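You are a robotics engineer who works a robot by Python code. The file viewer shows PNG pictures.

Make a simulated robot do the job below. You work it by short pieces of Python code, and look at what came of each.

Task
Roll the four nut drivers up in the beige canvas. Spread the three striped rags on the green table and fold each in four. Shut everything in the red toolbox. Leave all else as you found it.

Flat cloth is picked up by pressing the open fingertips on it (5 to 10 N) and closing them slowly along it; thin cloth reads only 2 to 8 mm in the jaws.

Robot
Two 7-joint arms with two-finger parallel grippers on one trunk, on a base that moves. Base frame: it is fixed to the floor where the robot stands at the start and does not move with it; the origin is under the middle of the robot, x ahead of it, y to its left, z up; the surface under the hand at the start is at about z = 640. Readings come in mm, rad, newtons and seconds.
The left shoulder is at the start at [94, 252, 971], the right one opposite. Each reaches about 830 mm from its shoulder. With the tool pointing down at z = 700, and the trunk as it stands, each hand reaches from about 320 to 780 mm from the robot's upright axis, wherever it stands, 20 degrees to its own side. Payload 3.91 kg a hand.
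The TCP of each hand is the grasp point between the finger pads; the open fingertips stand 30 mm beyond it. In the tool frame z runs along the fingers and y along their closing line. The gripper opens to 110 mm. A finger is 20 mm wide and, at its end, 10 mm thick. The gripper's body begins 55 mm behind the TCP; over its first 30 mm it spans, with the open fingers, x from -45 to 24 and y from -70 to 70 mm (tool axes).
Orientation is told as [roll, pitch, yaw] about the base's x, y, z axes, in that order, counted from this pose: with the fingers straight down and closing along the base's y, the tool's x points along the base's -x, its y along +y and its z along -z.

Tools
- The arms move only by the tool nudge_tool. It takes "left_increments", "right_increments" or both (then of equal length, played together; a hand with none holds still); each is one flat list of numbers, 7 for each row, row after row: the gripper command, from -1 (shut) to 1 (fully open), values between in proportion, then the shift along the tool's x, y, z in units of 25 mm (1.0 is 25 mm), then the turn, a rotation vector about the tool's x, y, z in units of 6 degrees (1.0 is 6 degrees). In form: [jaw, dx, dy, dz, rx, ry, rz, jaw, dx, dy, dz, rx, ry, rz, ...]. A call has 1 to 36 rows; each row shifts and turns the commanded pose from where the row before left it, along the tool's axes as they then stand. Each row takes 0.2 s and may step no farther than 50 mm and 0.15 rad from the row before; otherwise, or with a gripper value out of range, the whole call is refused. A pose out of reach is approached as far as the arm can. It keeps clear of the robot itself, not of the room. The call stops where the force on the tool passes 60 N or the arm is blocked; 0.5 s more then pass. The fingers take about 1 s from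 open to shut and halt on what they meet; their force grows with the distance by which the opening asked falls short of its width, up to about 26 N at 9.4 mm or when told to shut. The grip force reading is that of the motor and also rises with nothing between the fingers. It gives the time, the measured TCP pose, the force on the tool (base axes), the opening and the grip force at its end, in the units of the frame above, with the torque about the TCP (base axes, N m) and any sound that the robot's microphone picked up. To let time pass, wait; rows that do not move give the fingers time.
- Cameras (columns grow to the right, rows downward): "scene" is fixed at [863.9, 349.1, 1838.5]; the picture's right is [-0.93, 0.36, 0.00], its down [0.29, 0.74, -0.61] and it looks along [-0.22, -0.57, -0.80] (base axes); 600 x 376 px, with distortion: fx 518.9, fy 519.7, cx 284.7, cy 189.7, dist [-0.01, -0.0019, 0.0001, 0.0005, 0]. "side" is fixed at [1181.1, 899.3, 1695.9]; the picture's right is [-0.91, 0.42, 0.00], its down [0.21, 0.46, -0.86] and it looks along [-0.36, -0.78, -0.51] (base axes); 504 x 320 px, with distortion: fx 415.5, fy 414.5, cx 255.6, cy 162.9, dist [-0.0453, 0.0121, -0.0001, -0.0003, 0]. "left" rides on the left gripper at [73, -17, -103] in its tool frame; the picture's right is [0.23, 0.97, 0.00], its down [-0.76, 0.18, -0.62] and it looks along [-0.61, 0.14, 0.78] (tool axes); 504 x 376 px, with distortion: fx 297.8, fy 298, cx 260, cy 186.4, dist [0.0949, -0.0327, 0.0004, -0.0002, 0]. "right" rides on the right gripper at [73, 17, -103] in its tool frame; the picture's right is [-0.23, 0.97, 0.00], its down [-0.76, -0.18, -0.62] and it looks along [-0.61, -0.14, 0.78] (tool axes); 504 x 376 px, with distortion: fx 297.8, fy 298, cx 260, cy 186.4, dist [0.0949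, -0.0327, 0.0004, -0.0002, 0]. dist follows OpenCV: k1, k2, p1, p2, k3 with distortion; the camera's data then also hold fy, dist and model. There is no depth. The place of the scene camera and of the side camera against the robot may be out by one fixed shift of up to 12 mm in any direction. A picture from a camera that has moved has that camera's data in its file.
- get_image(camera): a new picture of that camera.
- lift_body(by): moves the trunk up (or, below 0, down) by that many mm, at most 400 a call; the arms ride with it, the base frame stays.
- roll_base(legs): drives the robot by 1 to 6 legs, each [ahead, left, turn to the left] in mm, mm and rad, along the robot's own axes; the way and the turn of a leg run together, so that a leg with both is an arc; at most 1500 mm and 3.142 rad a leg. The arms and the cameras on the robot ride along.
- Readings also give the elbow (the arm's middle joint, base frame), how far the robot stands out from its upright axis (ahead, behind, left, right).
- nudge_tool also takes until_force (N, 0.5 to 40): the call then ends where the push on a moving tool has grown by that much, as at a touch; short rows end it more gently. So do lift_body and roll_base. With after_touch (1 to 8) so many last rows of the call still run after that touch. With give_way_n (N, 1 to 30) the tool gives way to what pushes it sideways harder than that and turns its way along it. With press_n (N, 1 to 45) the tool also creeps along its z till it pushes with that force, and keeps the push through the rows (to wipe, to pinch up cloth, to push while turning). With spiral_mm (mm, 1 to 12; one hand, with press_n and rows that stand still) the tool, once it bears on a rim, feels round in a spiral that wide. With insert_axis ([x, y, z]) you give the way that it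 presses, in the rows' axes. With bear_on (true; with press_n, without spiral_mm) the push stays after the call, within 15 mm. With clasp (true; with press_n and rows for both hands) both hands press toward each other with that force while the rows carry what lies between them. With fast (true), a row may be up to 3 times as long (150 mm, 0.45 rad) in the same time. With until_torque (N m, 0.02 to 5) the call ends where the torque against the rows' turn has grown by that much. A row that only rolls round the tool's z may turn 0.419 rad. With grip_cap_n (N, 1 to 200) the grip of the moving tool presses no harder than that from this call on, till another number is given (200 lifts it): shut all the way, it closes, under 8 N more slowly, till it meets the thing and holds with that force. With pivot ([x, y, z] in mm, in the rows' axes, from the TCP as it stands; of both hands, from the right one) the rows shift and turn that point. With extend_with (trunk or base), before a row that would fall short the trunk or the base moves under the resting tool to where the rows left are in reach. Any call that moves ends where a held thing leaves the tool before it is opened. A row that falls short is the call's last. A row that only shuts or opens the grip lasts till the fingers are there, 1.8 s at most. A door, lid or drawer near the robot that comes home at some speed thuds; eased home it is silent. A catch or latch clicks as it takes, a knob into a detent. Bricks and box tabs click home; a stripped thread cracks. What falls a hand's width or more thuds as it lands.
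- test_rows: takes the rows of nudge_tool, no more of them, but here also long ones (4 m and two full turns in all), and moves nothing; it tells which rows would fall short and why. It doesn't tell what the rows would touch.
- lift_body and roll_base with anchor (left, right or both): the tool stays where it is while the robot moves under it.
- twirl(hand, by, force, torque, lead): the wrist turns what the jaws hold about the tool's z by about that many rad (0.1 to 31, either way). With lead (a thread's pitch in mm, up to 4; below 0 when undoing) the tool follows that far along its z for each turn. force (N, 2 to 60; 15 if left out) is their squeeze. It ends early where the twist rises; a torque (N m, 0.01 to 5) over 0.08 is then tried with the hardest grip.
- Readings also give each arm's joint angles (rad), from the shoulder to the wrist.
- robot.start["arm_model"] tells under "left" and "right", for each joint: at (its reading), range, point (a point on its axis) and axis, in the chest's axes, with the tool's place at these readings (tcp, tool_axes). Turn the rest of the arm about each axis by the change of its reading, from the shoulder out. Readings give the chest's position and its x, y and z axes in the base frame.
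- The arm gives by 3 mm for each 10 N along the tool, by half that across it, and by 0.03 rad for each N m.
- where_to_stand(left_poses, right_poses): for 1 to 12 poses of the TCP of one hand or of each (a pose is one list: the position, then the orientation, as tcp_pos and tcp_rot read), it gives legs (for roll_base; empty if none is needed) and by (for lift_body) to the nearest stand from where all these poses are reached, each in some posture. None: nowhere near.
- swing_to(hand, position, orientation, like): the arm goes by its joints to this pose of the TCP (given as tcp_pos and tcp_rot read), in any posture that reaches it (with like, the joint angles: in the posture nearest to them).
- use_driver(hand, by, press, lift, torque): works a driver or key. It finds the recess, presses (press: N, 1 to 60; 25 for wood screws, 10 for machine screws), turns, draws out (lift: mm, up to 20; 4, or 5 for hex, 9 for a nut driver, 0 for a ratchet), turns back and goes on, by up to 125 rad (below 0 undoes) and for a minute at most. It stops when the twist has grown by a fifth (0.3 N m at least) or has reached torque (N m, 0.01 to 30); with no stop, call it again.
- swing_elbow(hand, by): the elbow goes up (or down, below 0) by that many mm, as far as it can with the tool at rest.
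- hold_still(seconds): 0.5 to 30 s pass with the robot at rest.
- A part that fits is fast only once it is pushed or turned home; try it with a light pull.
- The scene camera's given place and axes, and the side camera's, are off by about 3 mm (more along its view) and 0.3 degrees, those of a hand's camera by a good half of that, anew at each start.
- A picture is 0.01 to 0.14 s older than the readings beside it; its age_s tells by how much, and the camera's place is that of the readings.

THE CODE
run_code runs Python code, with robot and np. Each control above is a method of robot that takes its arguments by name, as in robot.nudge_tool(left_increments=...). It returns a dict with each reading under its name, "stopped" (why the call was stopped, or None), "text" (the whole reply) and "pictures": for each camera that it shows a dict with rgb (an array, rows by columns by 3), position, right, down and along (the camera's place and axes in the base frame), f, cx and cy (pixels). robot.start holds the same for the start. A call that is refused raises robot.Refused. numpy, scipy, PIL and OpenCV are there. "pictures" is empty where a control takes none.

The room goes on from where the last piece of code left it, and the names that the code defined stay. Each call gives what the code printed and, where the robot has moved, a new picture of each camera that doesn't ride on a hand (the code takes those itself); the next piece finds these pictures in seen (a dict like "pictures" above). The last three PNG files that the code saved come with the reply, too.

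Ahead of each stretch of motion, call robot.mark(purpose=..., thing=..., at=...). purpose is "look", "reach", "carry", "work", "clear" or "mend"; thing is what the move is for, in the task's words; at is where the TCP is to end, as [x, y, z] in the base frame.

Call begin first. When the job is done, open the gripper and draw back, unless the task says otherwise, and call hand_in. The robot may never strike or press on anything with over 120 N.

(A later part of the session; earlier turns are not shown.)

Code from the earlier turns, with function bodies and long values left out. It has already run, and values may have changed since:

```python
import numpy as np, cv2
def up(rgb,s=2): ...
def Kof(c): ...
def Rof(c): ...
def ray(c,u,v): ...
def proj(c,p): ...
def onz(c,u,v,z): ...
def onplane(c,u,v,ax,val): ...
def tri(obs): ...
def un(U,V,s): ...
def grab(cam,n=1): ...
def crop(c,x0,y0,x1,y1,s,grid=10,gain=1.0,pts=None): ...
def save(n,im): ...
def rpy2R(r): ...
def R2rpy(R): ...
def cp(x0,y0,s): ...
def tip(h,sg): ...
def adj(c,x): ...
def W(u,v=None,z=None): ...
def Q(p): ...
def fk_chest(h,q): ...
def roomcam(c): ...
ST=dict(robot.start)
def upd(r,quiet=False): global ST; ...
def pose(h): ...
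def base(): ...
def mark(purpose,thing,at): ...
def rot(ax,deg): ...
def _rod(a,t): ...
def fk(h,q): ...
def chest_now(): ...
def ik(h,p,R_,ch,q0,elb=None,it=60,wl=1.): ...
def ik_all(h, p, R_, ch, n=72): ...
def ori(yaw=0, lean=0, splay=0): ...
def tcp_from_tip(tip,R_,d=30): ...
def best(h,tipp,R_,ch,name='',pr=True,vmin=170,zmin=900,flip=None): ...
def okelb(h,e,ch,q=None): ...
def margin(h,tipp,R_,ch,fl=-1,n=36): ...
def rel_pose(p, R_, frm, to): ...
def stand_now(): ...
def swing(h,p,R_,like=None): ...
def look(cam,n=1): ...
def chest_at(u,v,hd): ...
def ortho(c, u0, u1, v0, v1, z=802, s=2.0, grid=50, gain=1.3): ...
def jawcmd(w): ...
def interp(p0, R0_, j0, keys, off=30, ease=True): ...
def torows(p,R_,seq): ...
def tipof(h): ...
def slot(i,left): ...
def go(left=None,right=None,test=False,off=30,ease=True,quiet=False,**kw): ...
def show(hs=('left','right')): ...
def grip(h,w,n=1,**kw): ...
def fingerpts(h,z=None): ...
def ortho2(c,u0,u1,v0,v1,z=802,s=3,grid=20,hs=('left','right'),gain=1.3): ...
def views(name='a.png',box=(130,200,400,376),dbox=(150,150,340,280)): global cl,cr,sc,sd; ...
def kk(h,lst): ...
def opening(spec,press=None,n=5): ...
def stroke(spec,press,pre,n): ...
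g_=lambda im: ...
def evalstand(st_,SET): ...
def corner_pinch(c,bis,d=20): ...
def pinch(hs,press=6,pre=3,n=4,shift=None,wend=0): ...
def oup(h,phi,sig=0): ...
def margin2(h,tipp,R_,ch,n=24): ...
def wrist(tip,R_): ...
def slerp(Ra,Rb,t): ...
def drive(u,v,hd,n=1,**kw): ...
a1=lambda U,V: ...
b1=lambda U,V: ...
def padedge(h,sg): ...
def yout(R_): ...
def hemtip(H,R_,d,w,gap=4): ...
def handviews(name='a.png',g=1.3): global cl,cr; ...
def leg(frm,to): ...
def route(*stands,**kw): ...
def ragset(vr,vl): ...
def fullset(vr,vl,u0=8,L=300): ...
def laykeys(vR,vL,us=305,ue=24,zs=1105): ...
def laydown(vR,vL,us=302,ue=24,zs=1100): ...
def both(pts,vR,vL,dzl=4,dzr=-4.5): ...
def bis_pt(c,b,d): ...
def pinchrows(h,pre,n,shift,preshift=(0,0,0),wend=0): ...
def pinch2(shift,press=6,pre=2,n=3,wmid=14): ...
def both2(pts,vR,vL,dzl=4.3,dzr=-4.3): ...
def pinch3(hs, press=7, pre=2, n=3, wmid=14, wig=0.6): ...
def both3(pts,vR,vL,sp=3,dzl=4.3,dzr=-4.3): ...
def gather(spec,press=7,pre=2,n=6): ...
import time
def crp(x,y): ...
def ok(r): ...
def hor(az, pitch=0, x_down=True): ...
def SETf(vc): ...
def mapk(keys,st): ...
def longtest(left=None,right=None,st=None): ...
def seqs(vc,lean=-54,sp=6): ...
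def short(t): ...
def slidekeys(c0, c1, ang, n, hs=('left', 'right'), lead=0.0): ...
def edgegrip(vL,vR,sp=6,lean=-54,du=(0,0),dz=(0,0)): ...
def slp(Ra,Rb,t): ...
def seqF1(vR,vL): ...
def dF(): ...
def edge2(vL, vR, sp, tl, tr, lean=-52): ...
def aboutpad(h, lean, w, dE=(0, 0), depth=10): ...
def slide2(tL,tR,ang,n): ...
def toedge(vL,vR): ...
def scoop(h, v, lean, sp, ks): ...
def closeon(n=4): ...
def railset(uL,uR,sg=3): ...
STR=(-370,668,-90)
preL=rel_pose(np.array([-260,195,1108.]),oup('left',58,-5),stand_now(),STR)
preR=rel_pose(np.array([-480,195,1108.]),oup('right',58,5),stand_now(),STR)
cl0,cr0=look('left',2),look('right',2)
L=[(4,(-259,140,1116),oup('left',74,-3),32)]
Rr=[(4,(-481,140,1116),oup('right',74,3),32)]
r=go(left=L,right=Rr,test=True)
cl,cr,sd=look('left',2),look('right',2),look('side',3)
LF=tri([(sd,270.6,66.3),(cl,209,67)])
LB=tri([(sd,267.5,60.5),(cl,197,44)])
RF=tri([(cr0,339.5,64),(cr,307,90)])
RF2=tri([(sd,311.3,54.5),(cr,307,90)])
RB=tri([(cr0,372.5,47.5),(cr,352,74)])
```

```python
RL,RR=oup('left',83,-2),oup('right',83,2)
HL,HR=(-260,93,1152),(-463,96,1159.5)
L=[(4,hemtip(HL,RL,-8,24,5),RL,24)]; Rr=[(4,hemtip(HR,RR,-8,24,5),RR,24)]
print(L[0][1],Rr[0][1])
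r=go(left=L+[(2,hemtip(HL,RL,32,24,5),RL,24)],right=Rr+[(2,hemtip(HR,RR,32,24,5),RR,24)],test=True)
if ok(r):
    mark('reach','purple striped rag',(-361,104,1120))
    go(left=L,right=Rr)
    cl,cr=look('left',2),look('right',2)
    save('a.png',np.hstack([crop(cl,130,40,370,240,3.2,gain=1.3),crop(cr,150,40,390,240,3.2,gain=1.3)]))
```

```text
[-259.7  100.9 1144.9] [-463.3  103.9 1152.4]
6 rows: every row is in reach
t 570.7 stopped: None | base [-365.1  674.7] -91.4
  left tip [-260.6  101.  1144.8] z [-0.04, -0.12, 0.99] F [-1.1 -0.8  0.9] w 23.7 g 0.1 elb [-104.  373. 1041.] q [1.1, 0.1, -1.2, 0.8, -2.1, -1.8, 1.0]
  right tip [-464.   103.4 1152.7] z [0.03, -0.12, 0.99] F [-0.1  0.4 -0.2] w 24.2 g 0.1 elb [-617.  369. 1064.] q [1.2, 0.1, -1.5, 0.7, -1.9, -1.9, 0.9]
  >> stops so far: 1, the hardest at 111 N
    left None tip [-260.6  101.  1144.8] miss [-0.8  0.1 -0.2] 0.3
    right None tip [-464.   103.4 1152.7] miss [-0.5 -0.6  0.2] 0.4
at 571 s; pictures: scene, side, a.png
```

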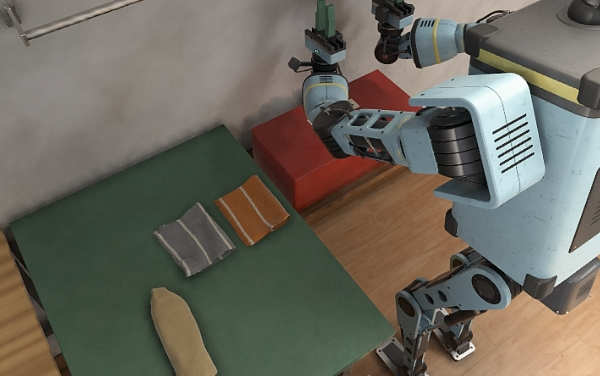

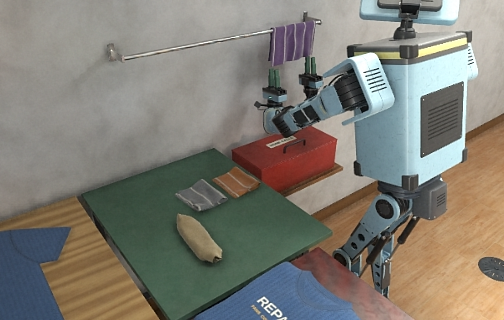

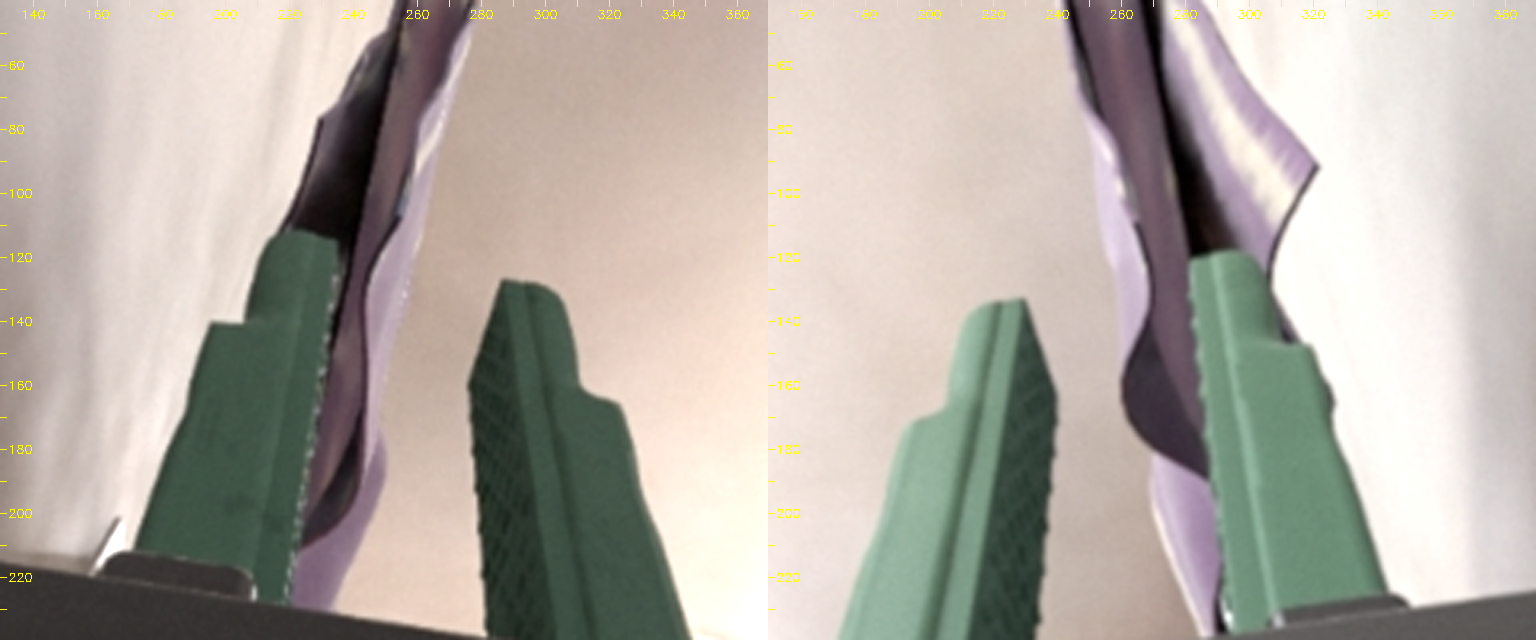

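```python
L=[(3,(-260,99.5,1183),None,23),(4,(-260,97,1178),None,0)]; Rr=[(3,(-463,102,1191),None,23),(4,(-463,100,1186),None,0)]
r=go(left=L,right=Rr,test=True)
if ok(r):
    mark('reach','purple striped rag',(-361,102,1152))
    go(left=L,right=Rr)
    cl,cr=look('left',2),look('right',2)
    save('a.png',np.hstack([crop(cl,130,40,370,240,3.2,gain=1.3),crop(cr,150,40,390,240,3.2,gain=1.3)]))
```

```text
7 rows: every row is in reach
t 572.9 stopped: None | base [-365.1  674.7] -91.4
  left tip [-258.6   97.2 1177.8] z [-0.04, -0.12, 0.99] F [-1.4 -0.6  1.3] w 1.9 g 25.9 elb [ -86.  369. 1049.] q [1.2, 0.2, -1.2, 0.9, -2.1, -1.7, 0.9]
  right tip [-463.3  100.1 1186.4] z [0.03, -0.12, 0.99] F [-0.   0.3  0. ] w 1.9 g 24.6 elb [-639.  361. 1077.] q [1.3, 0.1, -1.5, 0.8, -1.9, -1.8, 0.9]
  >> stops so far: 1, the hardest at 111 N
    left None tip [-258.6   97.2 1177.8] miss [ 1.4  0.3 -0.2] 0.1
    right None tip [-463.3  100.1 1186.4] miss [-0.3  0.1  0.4] 0.1
at 573 s; pictures: scene, side, a.png
```

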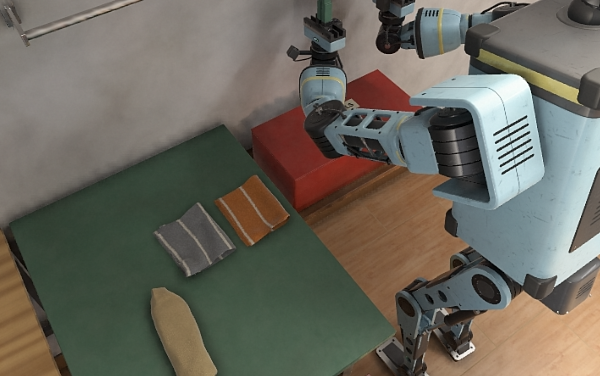

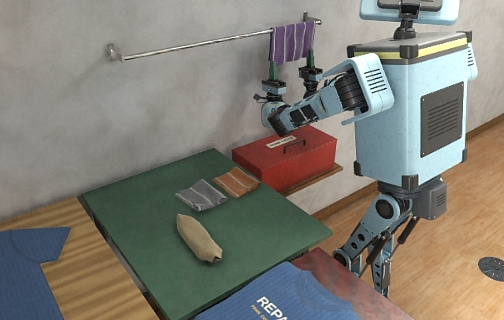

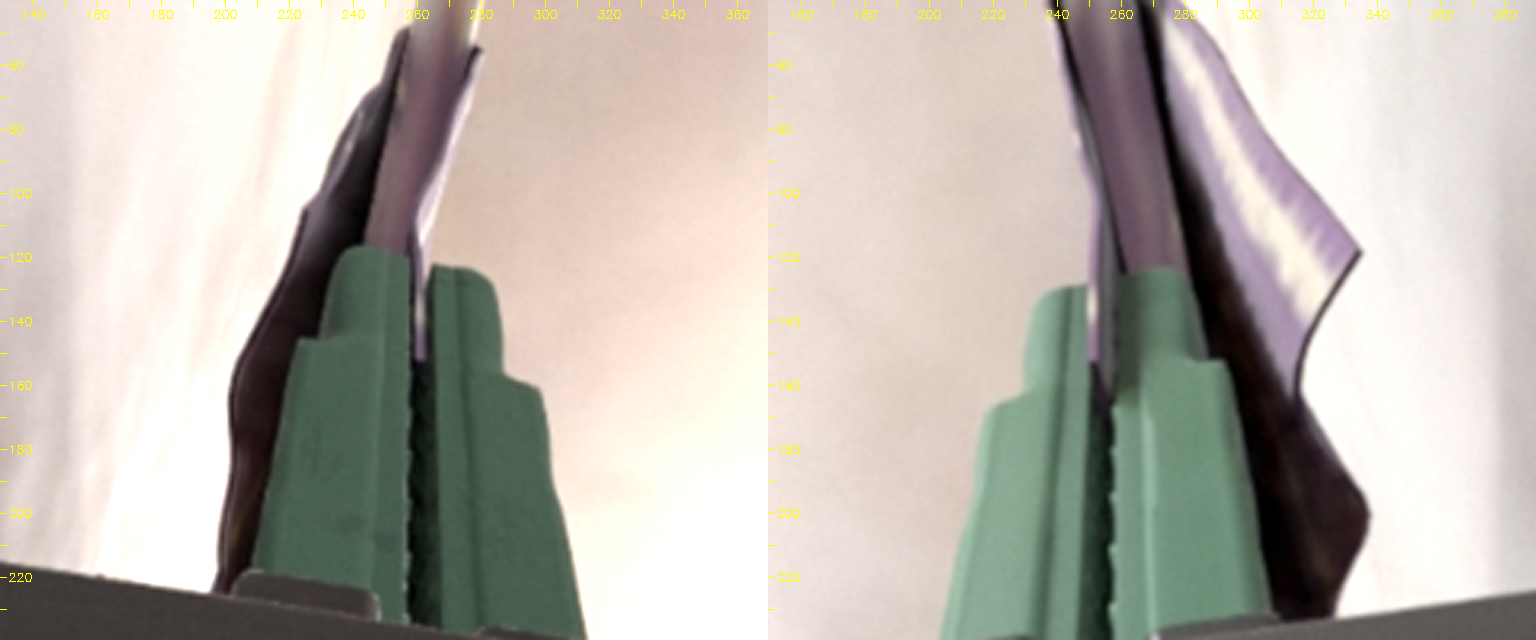

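```python
L=[(3,(-257,138,1180),oup('left',66,-2),0),(5,(-252,218,1215),oup('left',33,-2),0)]; Rr=[(3,(-465,140,1184),oup('right',66,2),0),(5,(-470,218,1209),oup('right',33,2),0)]
r=go(left=L,right=Rr,test=True)
if ok(r):
    mark('carry','purple striped rag',(160,570,1195))
    go(left=L,right=Rr)
    if ST['left_grip_width']>1 and ST['right_grip_width']>1:
        route((-364,815,-89),(-307,620,-6))
        time.sleep(.5)
    views('a.png',box=(130,120,400,376),dbox=(170,70,330,260))
```

```text
8 rows: every row is in reach
t 575.4 stopped: None | base [-365.1  674.7] -91.4
  left tip [-252.5  218.5 1214.5] z [-0.04, -0.83, 0.55] F [-2.3  0.9  0.6] w 1.9 g 26.4 elb [ 40. 473. 996.] q [0.8, 0.6, -1.1, 2.3, -1.2, -1.2, -0.2]
  right tip [-470.3  217.8 1208.1] z [0.03, -0.84, 0.54] F [-0.5 -0.7 -0.8] w 1.9 g 24.9 elb [-783.  428. 1053.] q [1.1, 0.6, -1.4, 2.3, -1.2, -1.4, -0.1]
  >> stops so far: 1, the hardest at 111 N
    left None tip [-252.5  218.5 1214.5] miss [-0.4  0.3 -0.7] 0.5
    right None tip [-470.3  217.8 1208.1] miss [-0.3 -0.1 -0.8] 0.3
t 580.5 stopped: None | base [-311.6  619.5] -5.9
  left tip [ 148.8  700.3 1214.9] z [0.83, -0.1, 0.55] F [-1.3 -2.1  0.3] w 1.9 g 25.2 elb [ -82. 1010.  996.] q [0.8, 0.6, -1.1, 2.3, -1.2, -1.2, -0.3]
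  right tip [ 131.2  483.8 1208.8] z [0.84, -0.03, 0.54] F [ 0.6 -0.8 -1. ] w 1.9 g 24.4 elb [-104.  188. 1053.] q [1.1, 0.6, -1.4, 2.3, -1.2, -1.4, -0.1]
  >> stops so far: 1, the hardest at 111 N
at 582 s; pictures: scene, side, a.png
```

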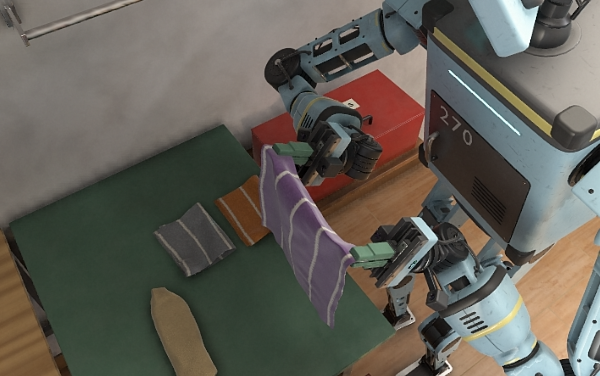

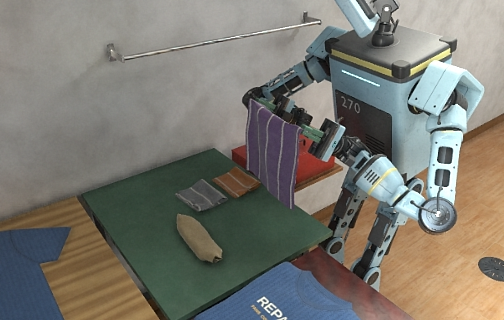

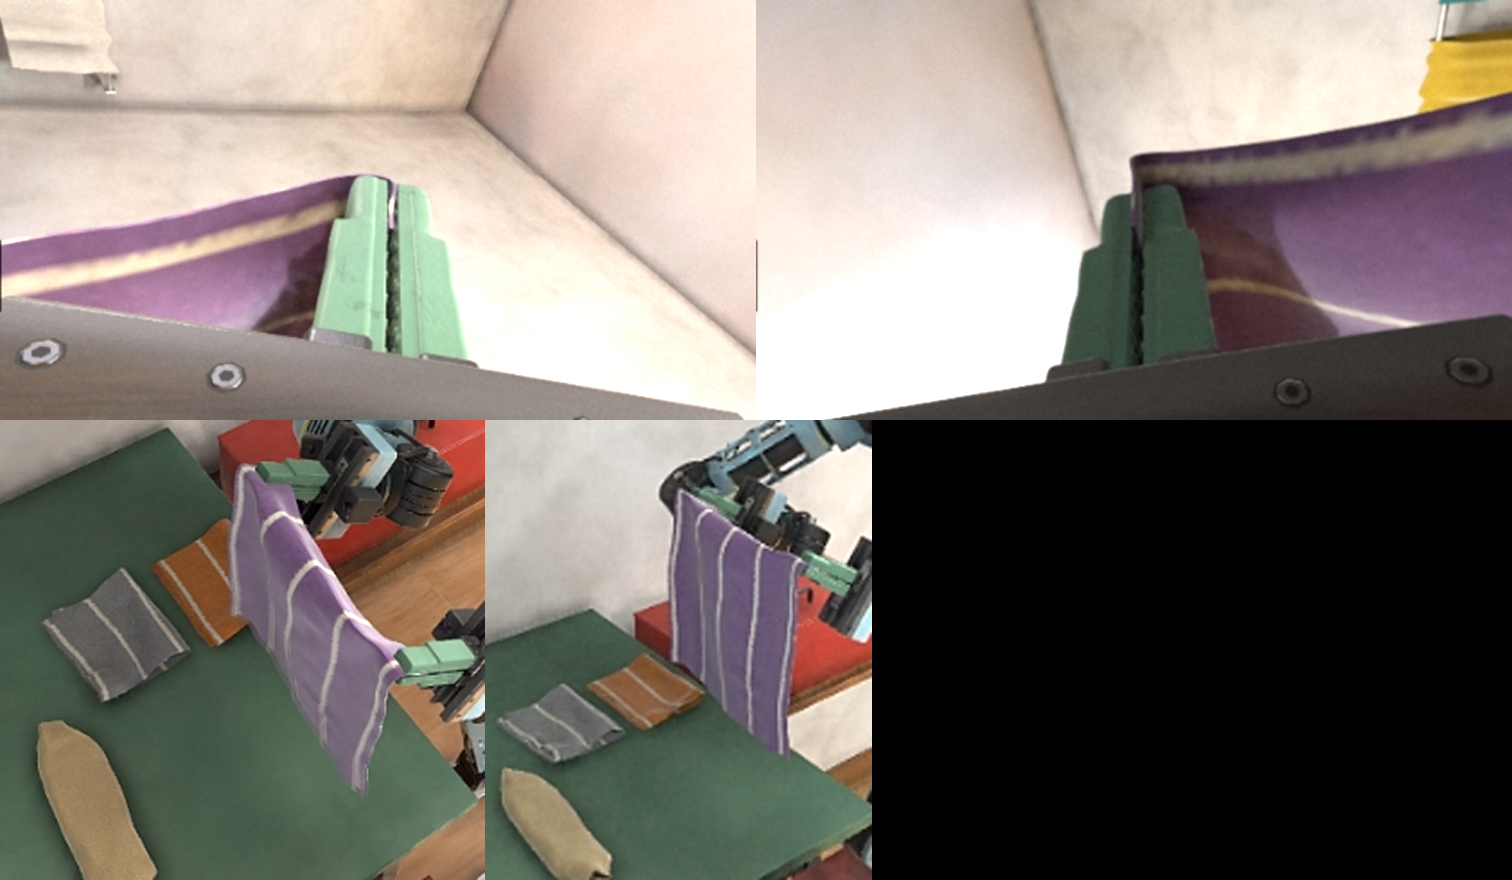

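```python
vR,vL=449,674
pts=[(8,396,1168,-92),(2,420,1102,-85),(3,362,1020,-74),(4,238,902,-56),(3,130,838,-47),(4,37,813,-44)]
L,Rr=both3(pts,vR,vL,sp=2)
r=go(left=L,right=Rr,test=True)
if ok(r):
    mark('work','purple striped rag',(16,562,835))
    go(left=L,right=Rr)
    sc,sd,cl,cr=look('scene',3),look('side',3),look('left',2),look('right',2)
    save('a.png',np.hstack([ortho2(sc,-20,380,390,730,802,2.3),ortho2(sd,-20,380,390,730,802,2.3)]))
```

```text
24 rows: every row is in reach
t 588.2 stopped: None | base [-311.5  619.4] -5.9
  left tip [ 36.9 673.5 817.6] z [0.7, -0.03, -0.72] F [-2.9 -5.2  0.3] w 1.9 g 26.8 elb [-184.  979.  932.] q [0.4, 0.4, -1.2, 2.2, -0.4, -1.6, -0.3]
  right tip [ 36.9 449.1 808.2] z [0.7, 0.04, -0.72] F [ 2.2 -1.9 -2.1] w 1.9 g 24.6 elb [-182.  146. 1027.] q [0.9, 0.8, -1.6, 2.2, -0.2, -1.3, -0.0]
  >> stops so far: 1, the hardest at 111 N
    left None tip [ 36.9 673.5 817.6] miss [-0.2 -0.5  0.2] 0.3
    right None tip [ 36.9 449.1 808.2] miss [-0.1  0.1 -0.6] 0.2
at 588 s; pictures: scene, side, a.png
```

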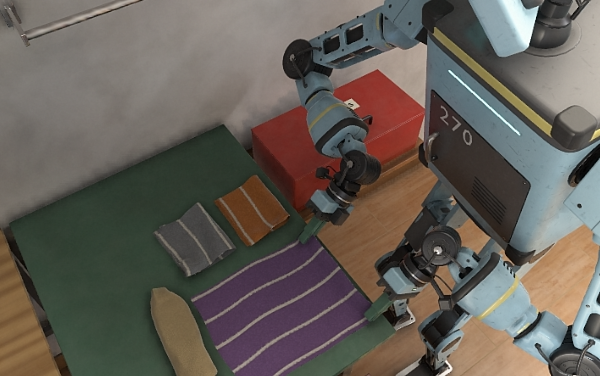

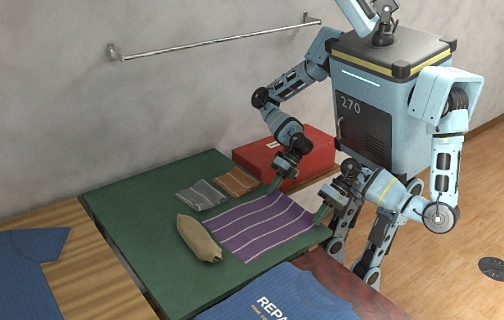

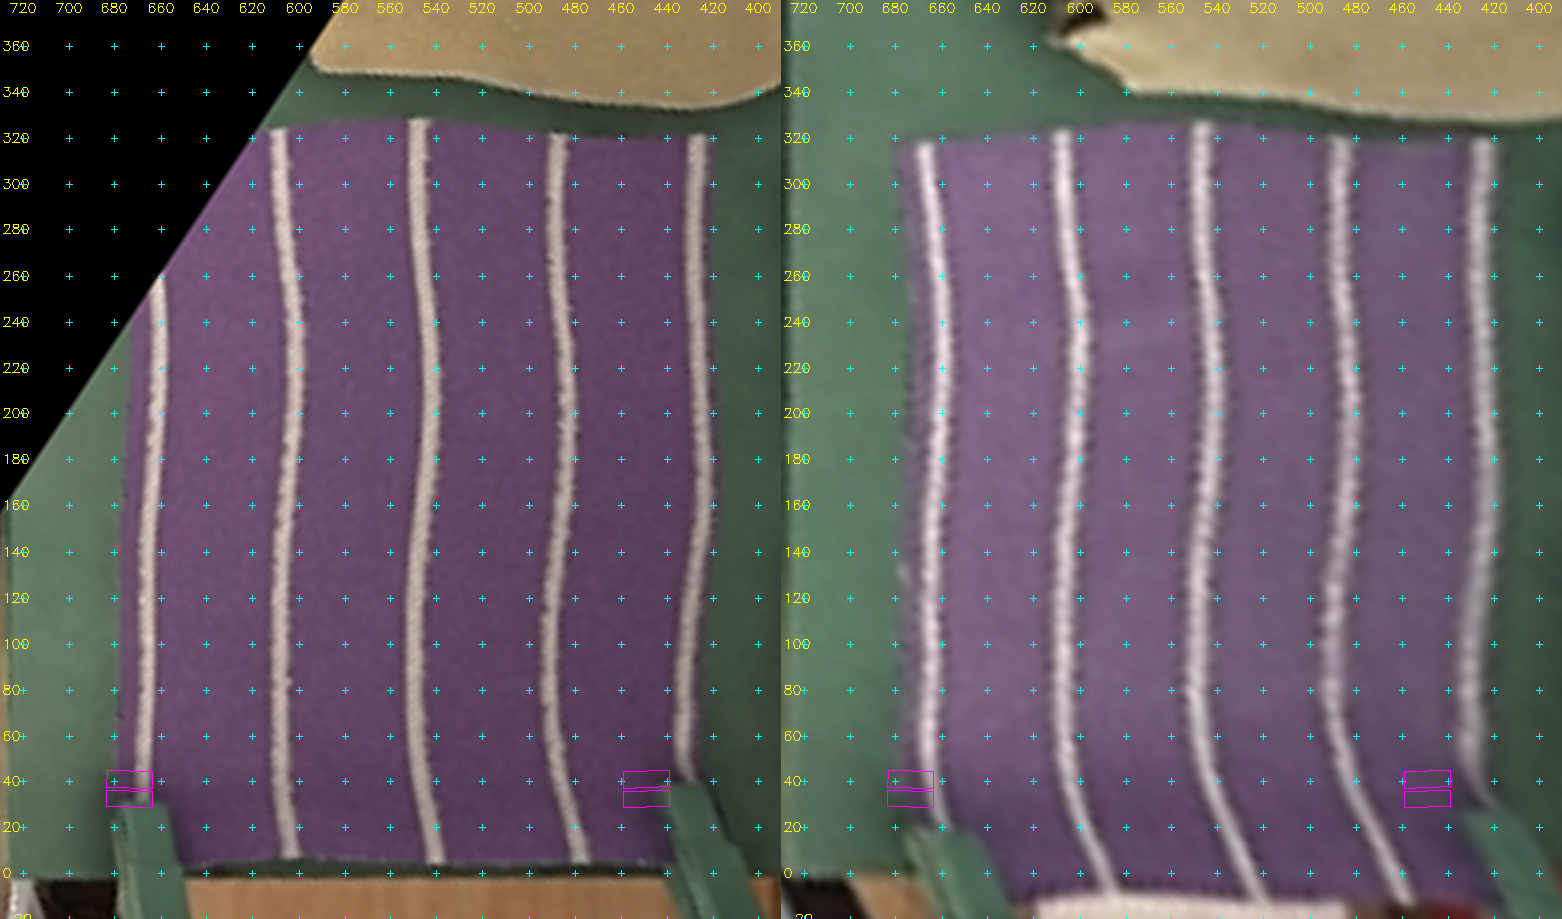

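```python
tl,tr=tipof('left'),tipof('right')
L=[(2,tl+[-4,0,11],None,34),(3,tl+[-30,0,42],None,40)]; Rr=[(2,tr+[-4,0,11],None,34),(3,tr+[-30,0,42],None,40)]
r=go(left=L,right=Rr,test=True)
if ok(r):
    mark('clear','purple striped rag',(-15,562,877))
    go(left=L,right=Rr)
    upd(robot.hold_still(seconds=1.5),True)
    sc,sd,cl,cr=look('scene',3),look('side',3),look('left',2),look('right',2)
    save('a.png',np.hstack([ortho2(sc,-40,360,390,730,802,2.3),ortho2(sd,-40,360,390,730,802,2.3)]))
```

```text
5 rows: every row is in reach
t 589.9 stopped: None | base [-311.5  619.4] -5.9
  left tip [  7.3 673.8 859.7] z [0.7, -0.04, -0.72] F [-3.2 -4.4  0.2] w 39.8 g 0.0 elb [-188.  974.  929.] q [0.4, 0.4, -1.2, 2.3, -0.4, -1.7, -0.4]
  right tip [  7.2 448.7 849.9] z [0.7, 0.04, -0.72] F [ 2.3 -2.4 -2.4] w 39.8 g 0.0 elb [-189.  136. 1032.] q [0.9, 0.8, -1.6, 2.4, -0.2, -1.5, -0.1]
  >> stops so far: 1, the hardest at 111 N
    left None tip [  7.3 673.8 859.7] miss [0.4 0.3 0.1] 0.1
    right None tip [  7.2 448.7 849.9] miss [ 0.2 -0.5 -0.3] 0.2
at 591 s; pictures: scene, side, a.png
```

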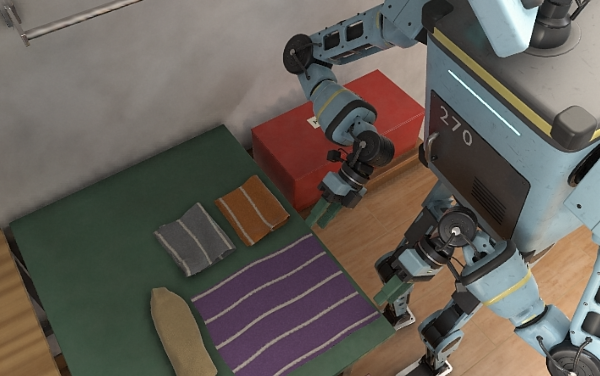

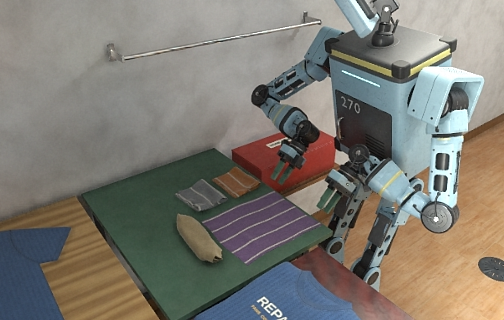

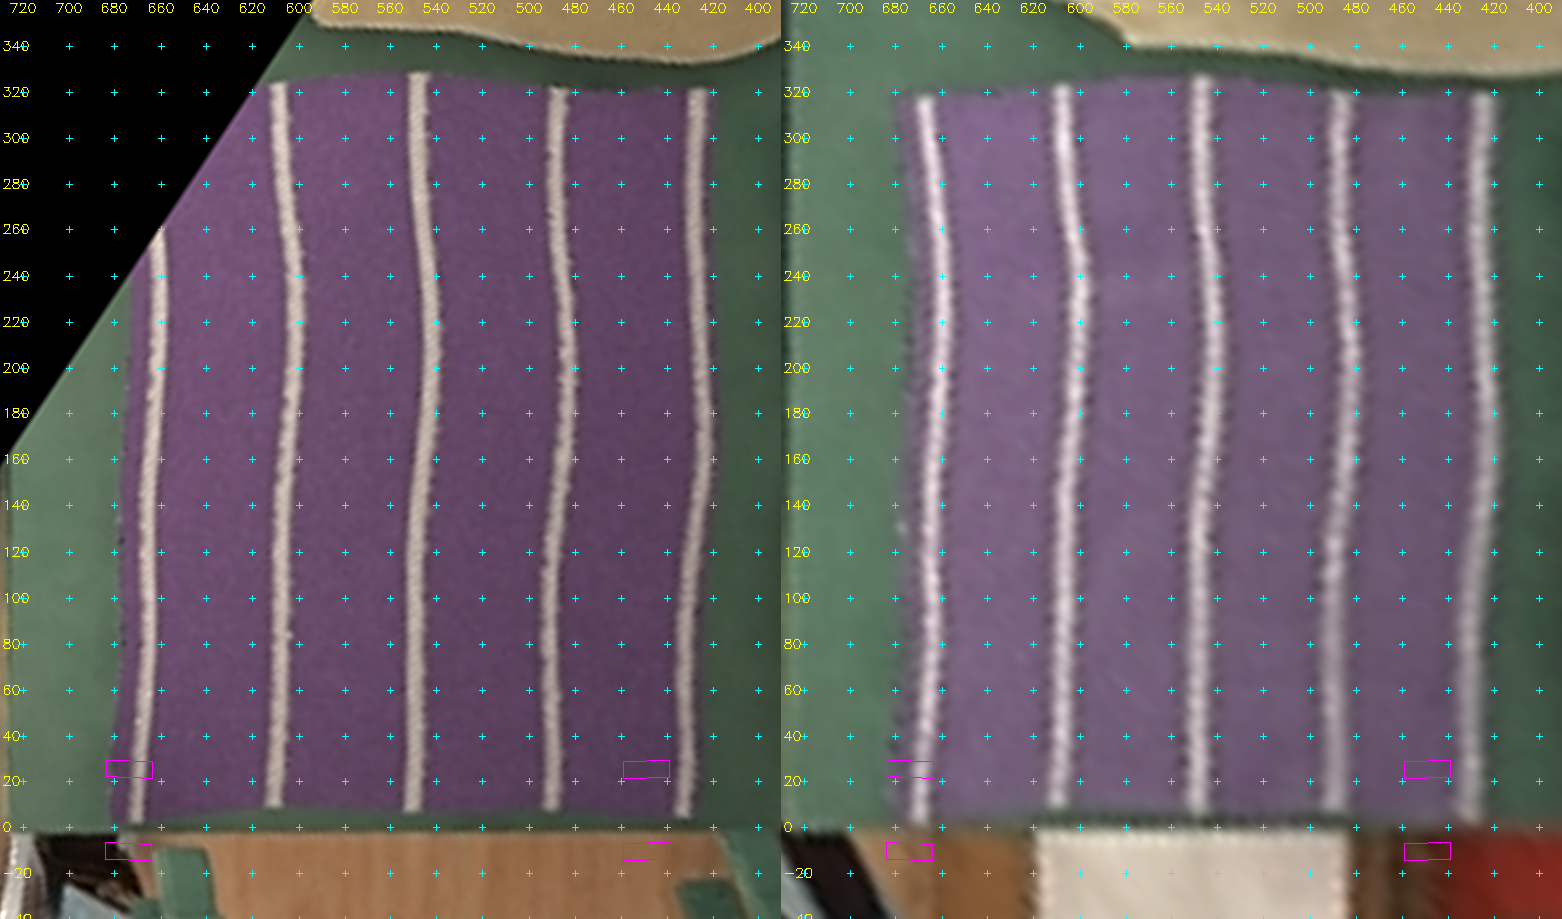

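```python
F0={h:np.array(ST[h+'_wrist_force']) for h in('left','right')}
mark('work','purple striped rag',(20,557,845))
L=[(2,(56,669,848),ori(-90,-42,2),40),(3,(73,667,824.0),ori(-90,-42,2),40)]; Rr=[(2,(56,448,841),ori(90,-42,-2),40),(3,(73,446,817.6),ori(90,-42,-2),40)]
go(left=L,right=Rr); print(dF())
for h,pn in(('left',5.5),('right',1.5)):
    if dF()[h][2]<1.5: grip(h,40,3,press_n=pn); print(dF())
if min(dF()[h][2] for h in F0)>1.4:
    tl,tr=tipof('left'),tipof('right')
    go(left=[(3,tl+[-30,1,-.6],None,None)],right=[(3,tr+[-35,-1,-.4],None,None)]); print(dF())
sc=look('scene',2); cl,cr=look('left'),look('right')
save('a.png',ortho2(sc,-50,340,390,730,802,2))
save('b.png',np.hstack([crop(cl,60,20,380,260,2.4,gain=1.3,grid=20),crop(cr,140,20,460,260,2.4,gain=1.3,grid=20)]))
```

```text
t 592.8 stopped: None | base [-311.5  619.4] -5.9
  left tip [ 72.4 667.  824.4] z [0.67, -0.04, -0.74] F [-3.8 -4.2  3. ] w 39.5 g 0.1 elb [-161.  966.  934.] q [0.5, 0.4, -1.1, 2.1, -0.3, -1.6, -0.4]
  right tip [ 72.7 446.3 817.9] z [0.67, 0.03, -0.75] F [ 2.1 -2.6 -1.3] w 39.8 g 0.0 elb [-162.  149. 1038.] q [0.9, 0.7, -1.5, 2.1, 0.0, -1.3, -0.1]
  >> stops so far: 1, the hardest at 111 N
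    left None tip [ 72.4 667.  824.4] miss [-0.6  0.   0.4] 0.2
    right None tip [ 72.7 446.3 817.9] miss [-0.2  0.4  0.4] 0.3
{'left': [-0.8, 0.1, 3.1], 'right': [-0.0, -0.2, 0.8]}
t 593.6 stopped: None | base [-311.5  619.4] -5.9
  right tip [ 73.6 446.4 817.5] z [0.67, 0.03, -0.75] F [ 0.3 -2.6  4.1] w 39.4 g 0.0 elb [-162.  149. 1038.] q [0.9, 0.7, -1.5, 2.1, 0.0, -1.3, -0.1]
  >> stops so far: 1, the hardest at 111 N
{'left': [0.4, -0.1, 3.2], 'right': [-1.8, -0.2, 6.2]}
t 594.6 stopped: None | base [-311.5  619.4] -5.9
  left tip [ 42.8 668.3 824.5] z [0.67, -0.04, -0.74] F [-1.9 -4.4  3.2] w 39.4 g 0.1 elb [-179.  970.  930.] q [0.4, 0.4, -1.1, 2.2, -0.3, -1.6, -0.3]
  right tip [ 40.2 445.7 817.6] z [0.67, 0.03, -0.74] F [ 3.6 -2.3  3. ] w 39.0 g 0.0 elb [-179.  143. 1033.] q [0.9, 0.8, -1.6, 2.2, -0.1, -1.4, -0.1]
  >> stops so far: 1, the hardest at 111 N
    left None tip [ 42.8 668.3 824.5] miss [0.6 0.4 0.7] 0.2
    right None tip [ 40.2 445.7 817.6] miss [1.6 0.2 0.4] 0.2
{'left': [1.1, -0.1, 3.3], 'right': [1.5, 0.2, 5.1]}
at 595 s; pictures: scene, side, a.png, b.png
```

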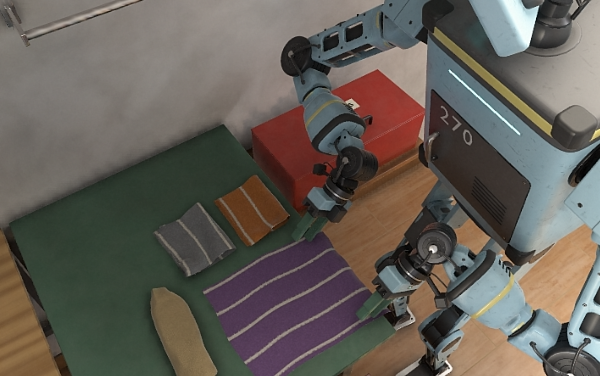

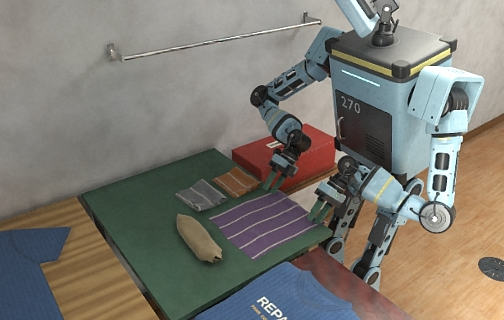

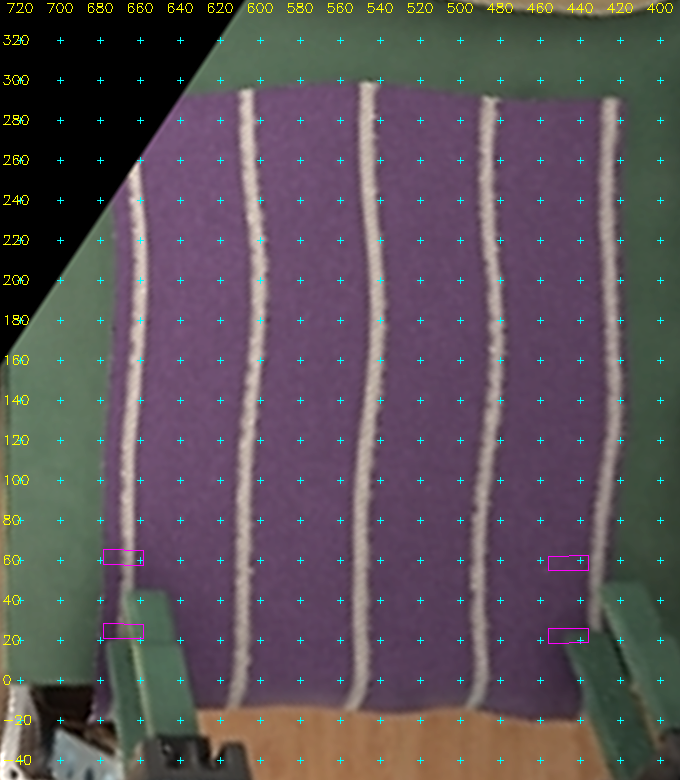

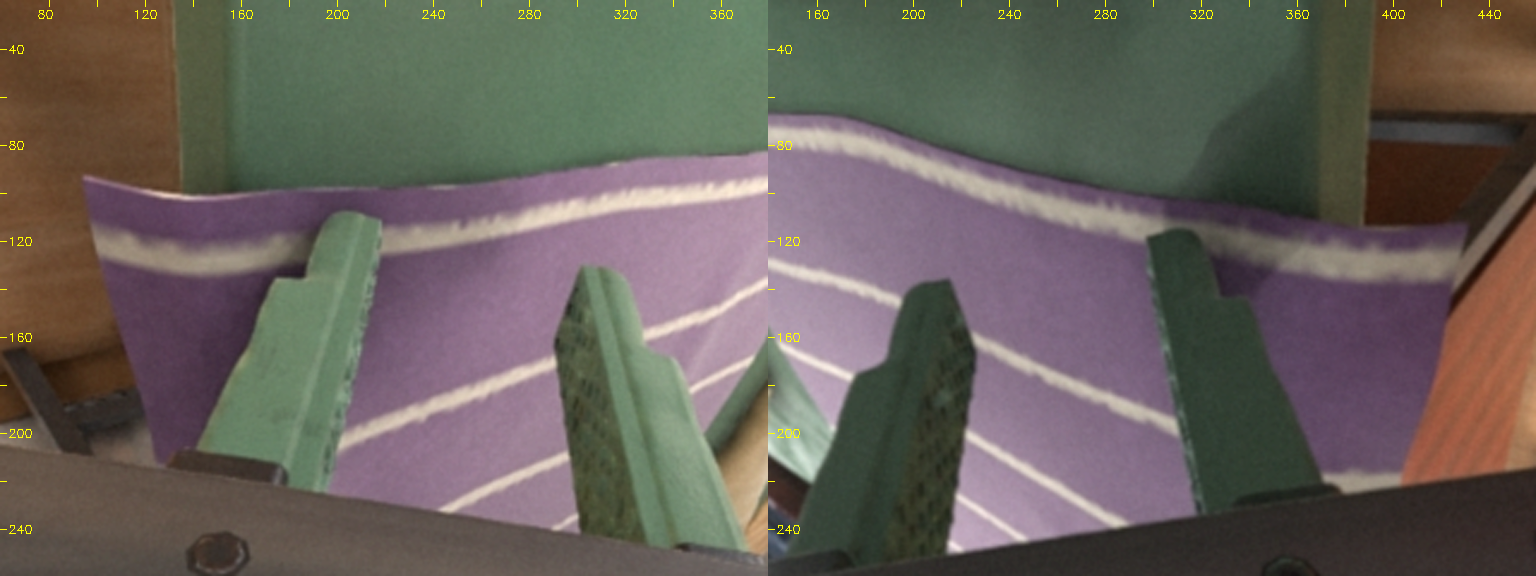

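```python
vL,vR=670,444
L,Rr=edge2(vL,vR,3,tipof('left'),tipof('right'))
ks=[(2,-43,792,50),(2,-6.5,773,54)]
L=L[:2]+scoop('left',vL,-52,3,ks); Rr=Rr[:2]+scoop('right',vR,-54,3,ks)
r=go(left=L,right=Rr,test=True)
if ok(r):
    mark('reach','purple striped rag',(-14,557,810))
    go(left=L,right=Rr)
    cl,cr=look('left'),look('right')
    save('b.png',np.hstack([crop(cl,160,60,340,230,4.5,gain=1.4,grid=10),crop(cr,180,60,360,230,4.5,gain=1.6,grid=10)]))
```

```text
9 rows: every row is in reach
t 597.8 stopped: None | base [-311.5  619.4] -5.9
  left tip [ 10.4 669.6 793.2] z [0.78, -0.05, -0.62] F [-3.1 -4.   0.1] w 52.3 g 0.1 elb [-146.  989.  949.] q [0.6, 0.5, -1.5, 2.1, -0.5, -1.6, 0.0]
  right tip [  8.6 443.6 784.1] z [0.81, 0.05, -0.59] F [ 2.  -1.8 -1.8] w 55.0 g 0.0 elb [-216.  143. 1012.] q [0.7, 0.8, -1.7, 2.1, -0.5, -1.3, 0.1]
  >> stops so far: 1, the hardest at 111 N
    left None tip [ 10.4 669.6 793.2] miss [ 0.4 -0.4 -1. ] 0.3
    right None tip [  8.6 443.6 784.1] miss [-0.7 -0.4 -2.7] 0.3
at 598 s; pictures: scene, side, b.png
```

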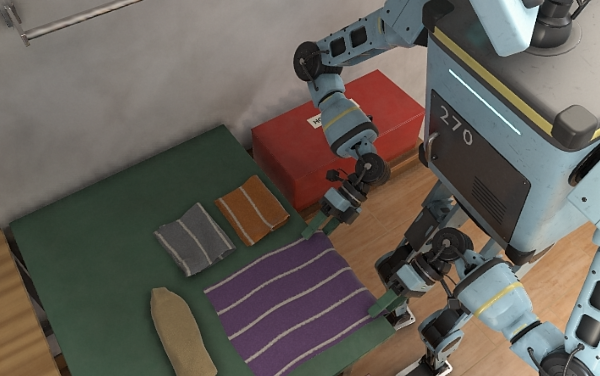

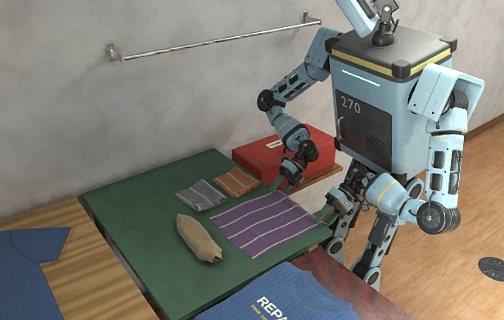

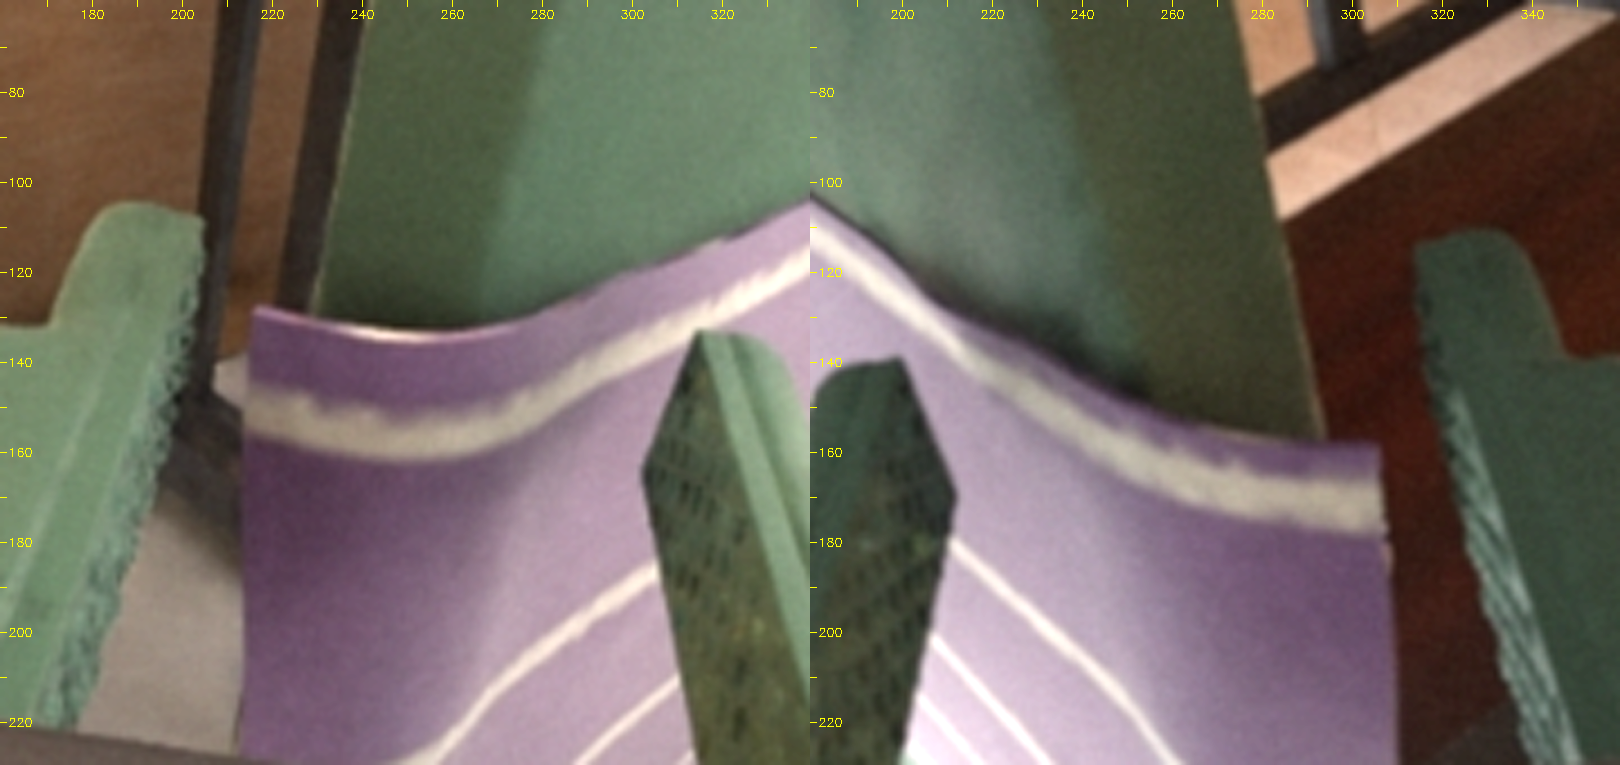

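```python
L=scoop('left',vL,-52,3,[(1,-6.5,781,52),(2,-17,798,44),(2,-14,817,28)])
Rr=scoop('right',vR+2,-54,3,[(1,-6.5,780,54),(2,-15,797,44),(2,-11,817,28)])
r=go(left=L,right=Rr,test=True)
if ok(r):
    go(left=L,right=Rr)
    cl,cr=look('left'),look('right')
    save('b.png',np.hstack([crop(cl,180,60,340,230,4.5,gain=1.4,grid=10),crop(cr,180,60,340,230,4.5,gain=1.6,grid=10)]))
```

```text
5 rows: every row is in reach
t 599.2 stopped: None | base [-311.5  619.4] -5.9
  left tip [ -5.7 670.4 827.3] z [0.79, -0.05, -0.62] F [-2.9 -4.1  0.1] w 28.0 g 0.1 elb [-149.  989.  947.] q [0.6, 0.5, -1.5, 2.2, -0.6, -1.7, -0.0]
  right tip [ -3.3 446.1 820.6] z [0.81, 0.05, -0.59] F [ 1.9 -2.1 -2. ] w 28.5 g 0.1 elb [-219.  136. 1018.] q [0.7, 0.8, -1.7, 2.3, -0.5, -1.4, 0.1]
  >> stops so far: 1, the hardest at 111 N
    left None tip [ -5.7 670.4 827.3] miss [-0.3  0.3 -0.7] 0.2
    right None tip [ -3.3 446.1 820.6] miss [-0.4  0.1  0.4] 0.3
at 599 s; pictures: scene, side, b.png
```

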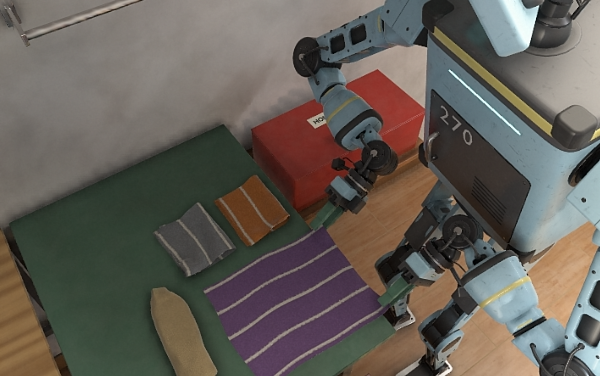

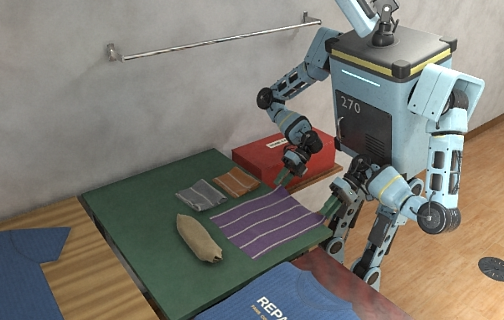

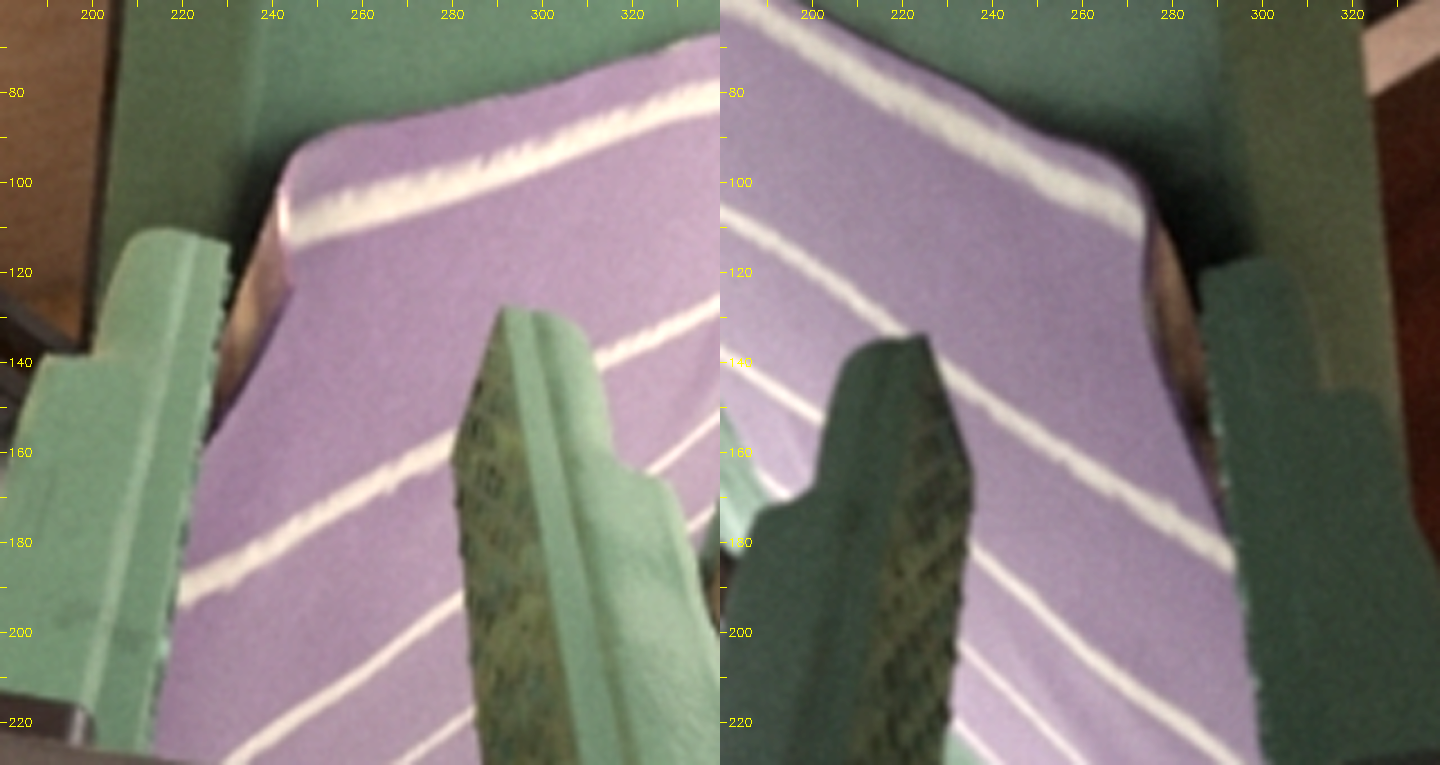

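```python
k={}
for h,s in(('left',1),('right',-1)):
    R_=pose(h)[1]; t=tipof(h); k[h]=[(1,t+5*R_[:,2]-s*2.5*R_[:,1],None,23),(3,t+5*R_[:,2]-s*12*R_[:,1],None,0)]
go(**k,ease=False)
cl,cr,sc=look('left',2),look('right',2),look('scene',2)
save('b.png',np.hstack([crop(cl,200,70,320,190,5,gain=1.4,grid=10),crop(cr,200,70,320,190,5,gain=1.6,grid=10),ortho2(sc,-50,325,390,730,802,1.6)]))
L=[(2,(6,671,850),ori(-90,-44,2),0),(3,(56,670,904),ori(-90,-28,2),0),(3,(122,669,950),ori(-90,-8,2),0),(4,(206,667,896),ori(-90,2,2),0),(4,(260,666,817),ori(-90,9,2),0)]
Rr=[(2,(6,443,842),ori(90,-44,-2),0),(3,(56,440,896),ori(90,-28,-2),0),(3,(122,438,942),ori(90,-8,-2),0),(4,(207,436,888),ori(90,0,-2),0),(4,(262,436,809),ori(90,4,-2),0)]
r=go(left=L,right=Rr,test=True)
```

```text
t 600.3 stopped: None | base [-311.5  619.4] -5.9
  left tip [ -9.1 669.8 815.1] z [0.79, -0.05, -0.62] F [-3.  -4.   0.3] w 1.9 g 14.7 elb [-153.  988.  945.] q [0.6, 0.5, -1.6, 2.2, -0.6, -1.7, -0.0]
  right tip [ -6.1 446.3 808.4] z [0.81, 0.05, -0.59] F [ 2.3 -2.1 -1.8] w 1.9 g 20.3 elb [-223.  139. 1014.] q [0.7, 0.8, -1.7, 2.2, -0.5, -1.4, 0.1]
  >> stops so far: 1, the hardest at 111 N
    left None tip [ -9.1 669.8 815.1] miss [-0.  -0.3  0.3] 0.1
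    right None tip [ -6.1 446.3 808.4] miss [ 0.2 -0.   0.4] 0.1
16 rows: every row is in reach
at 600 s; pictures: scene, side, b.png
```

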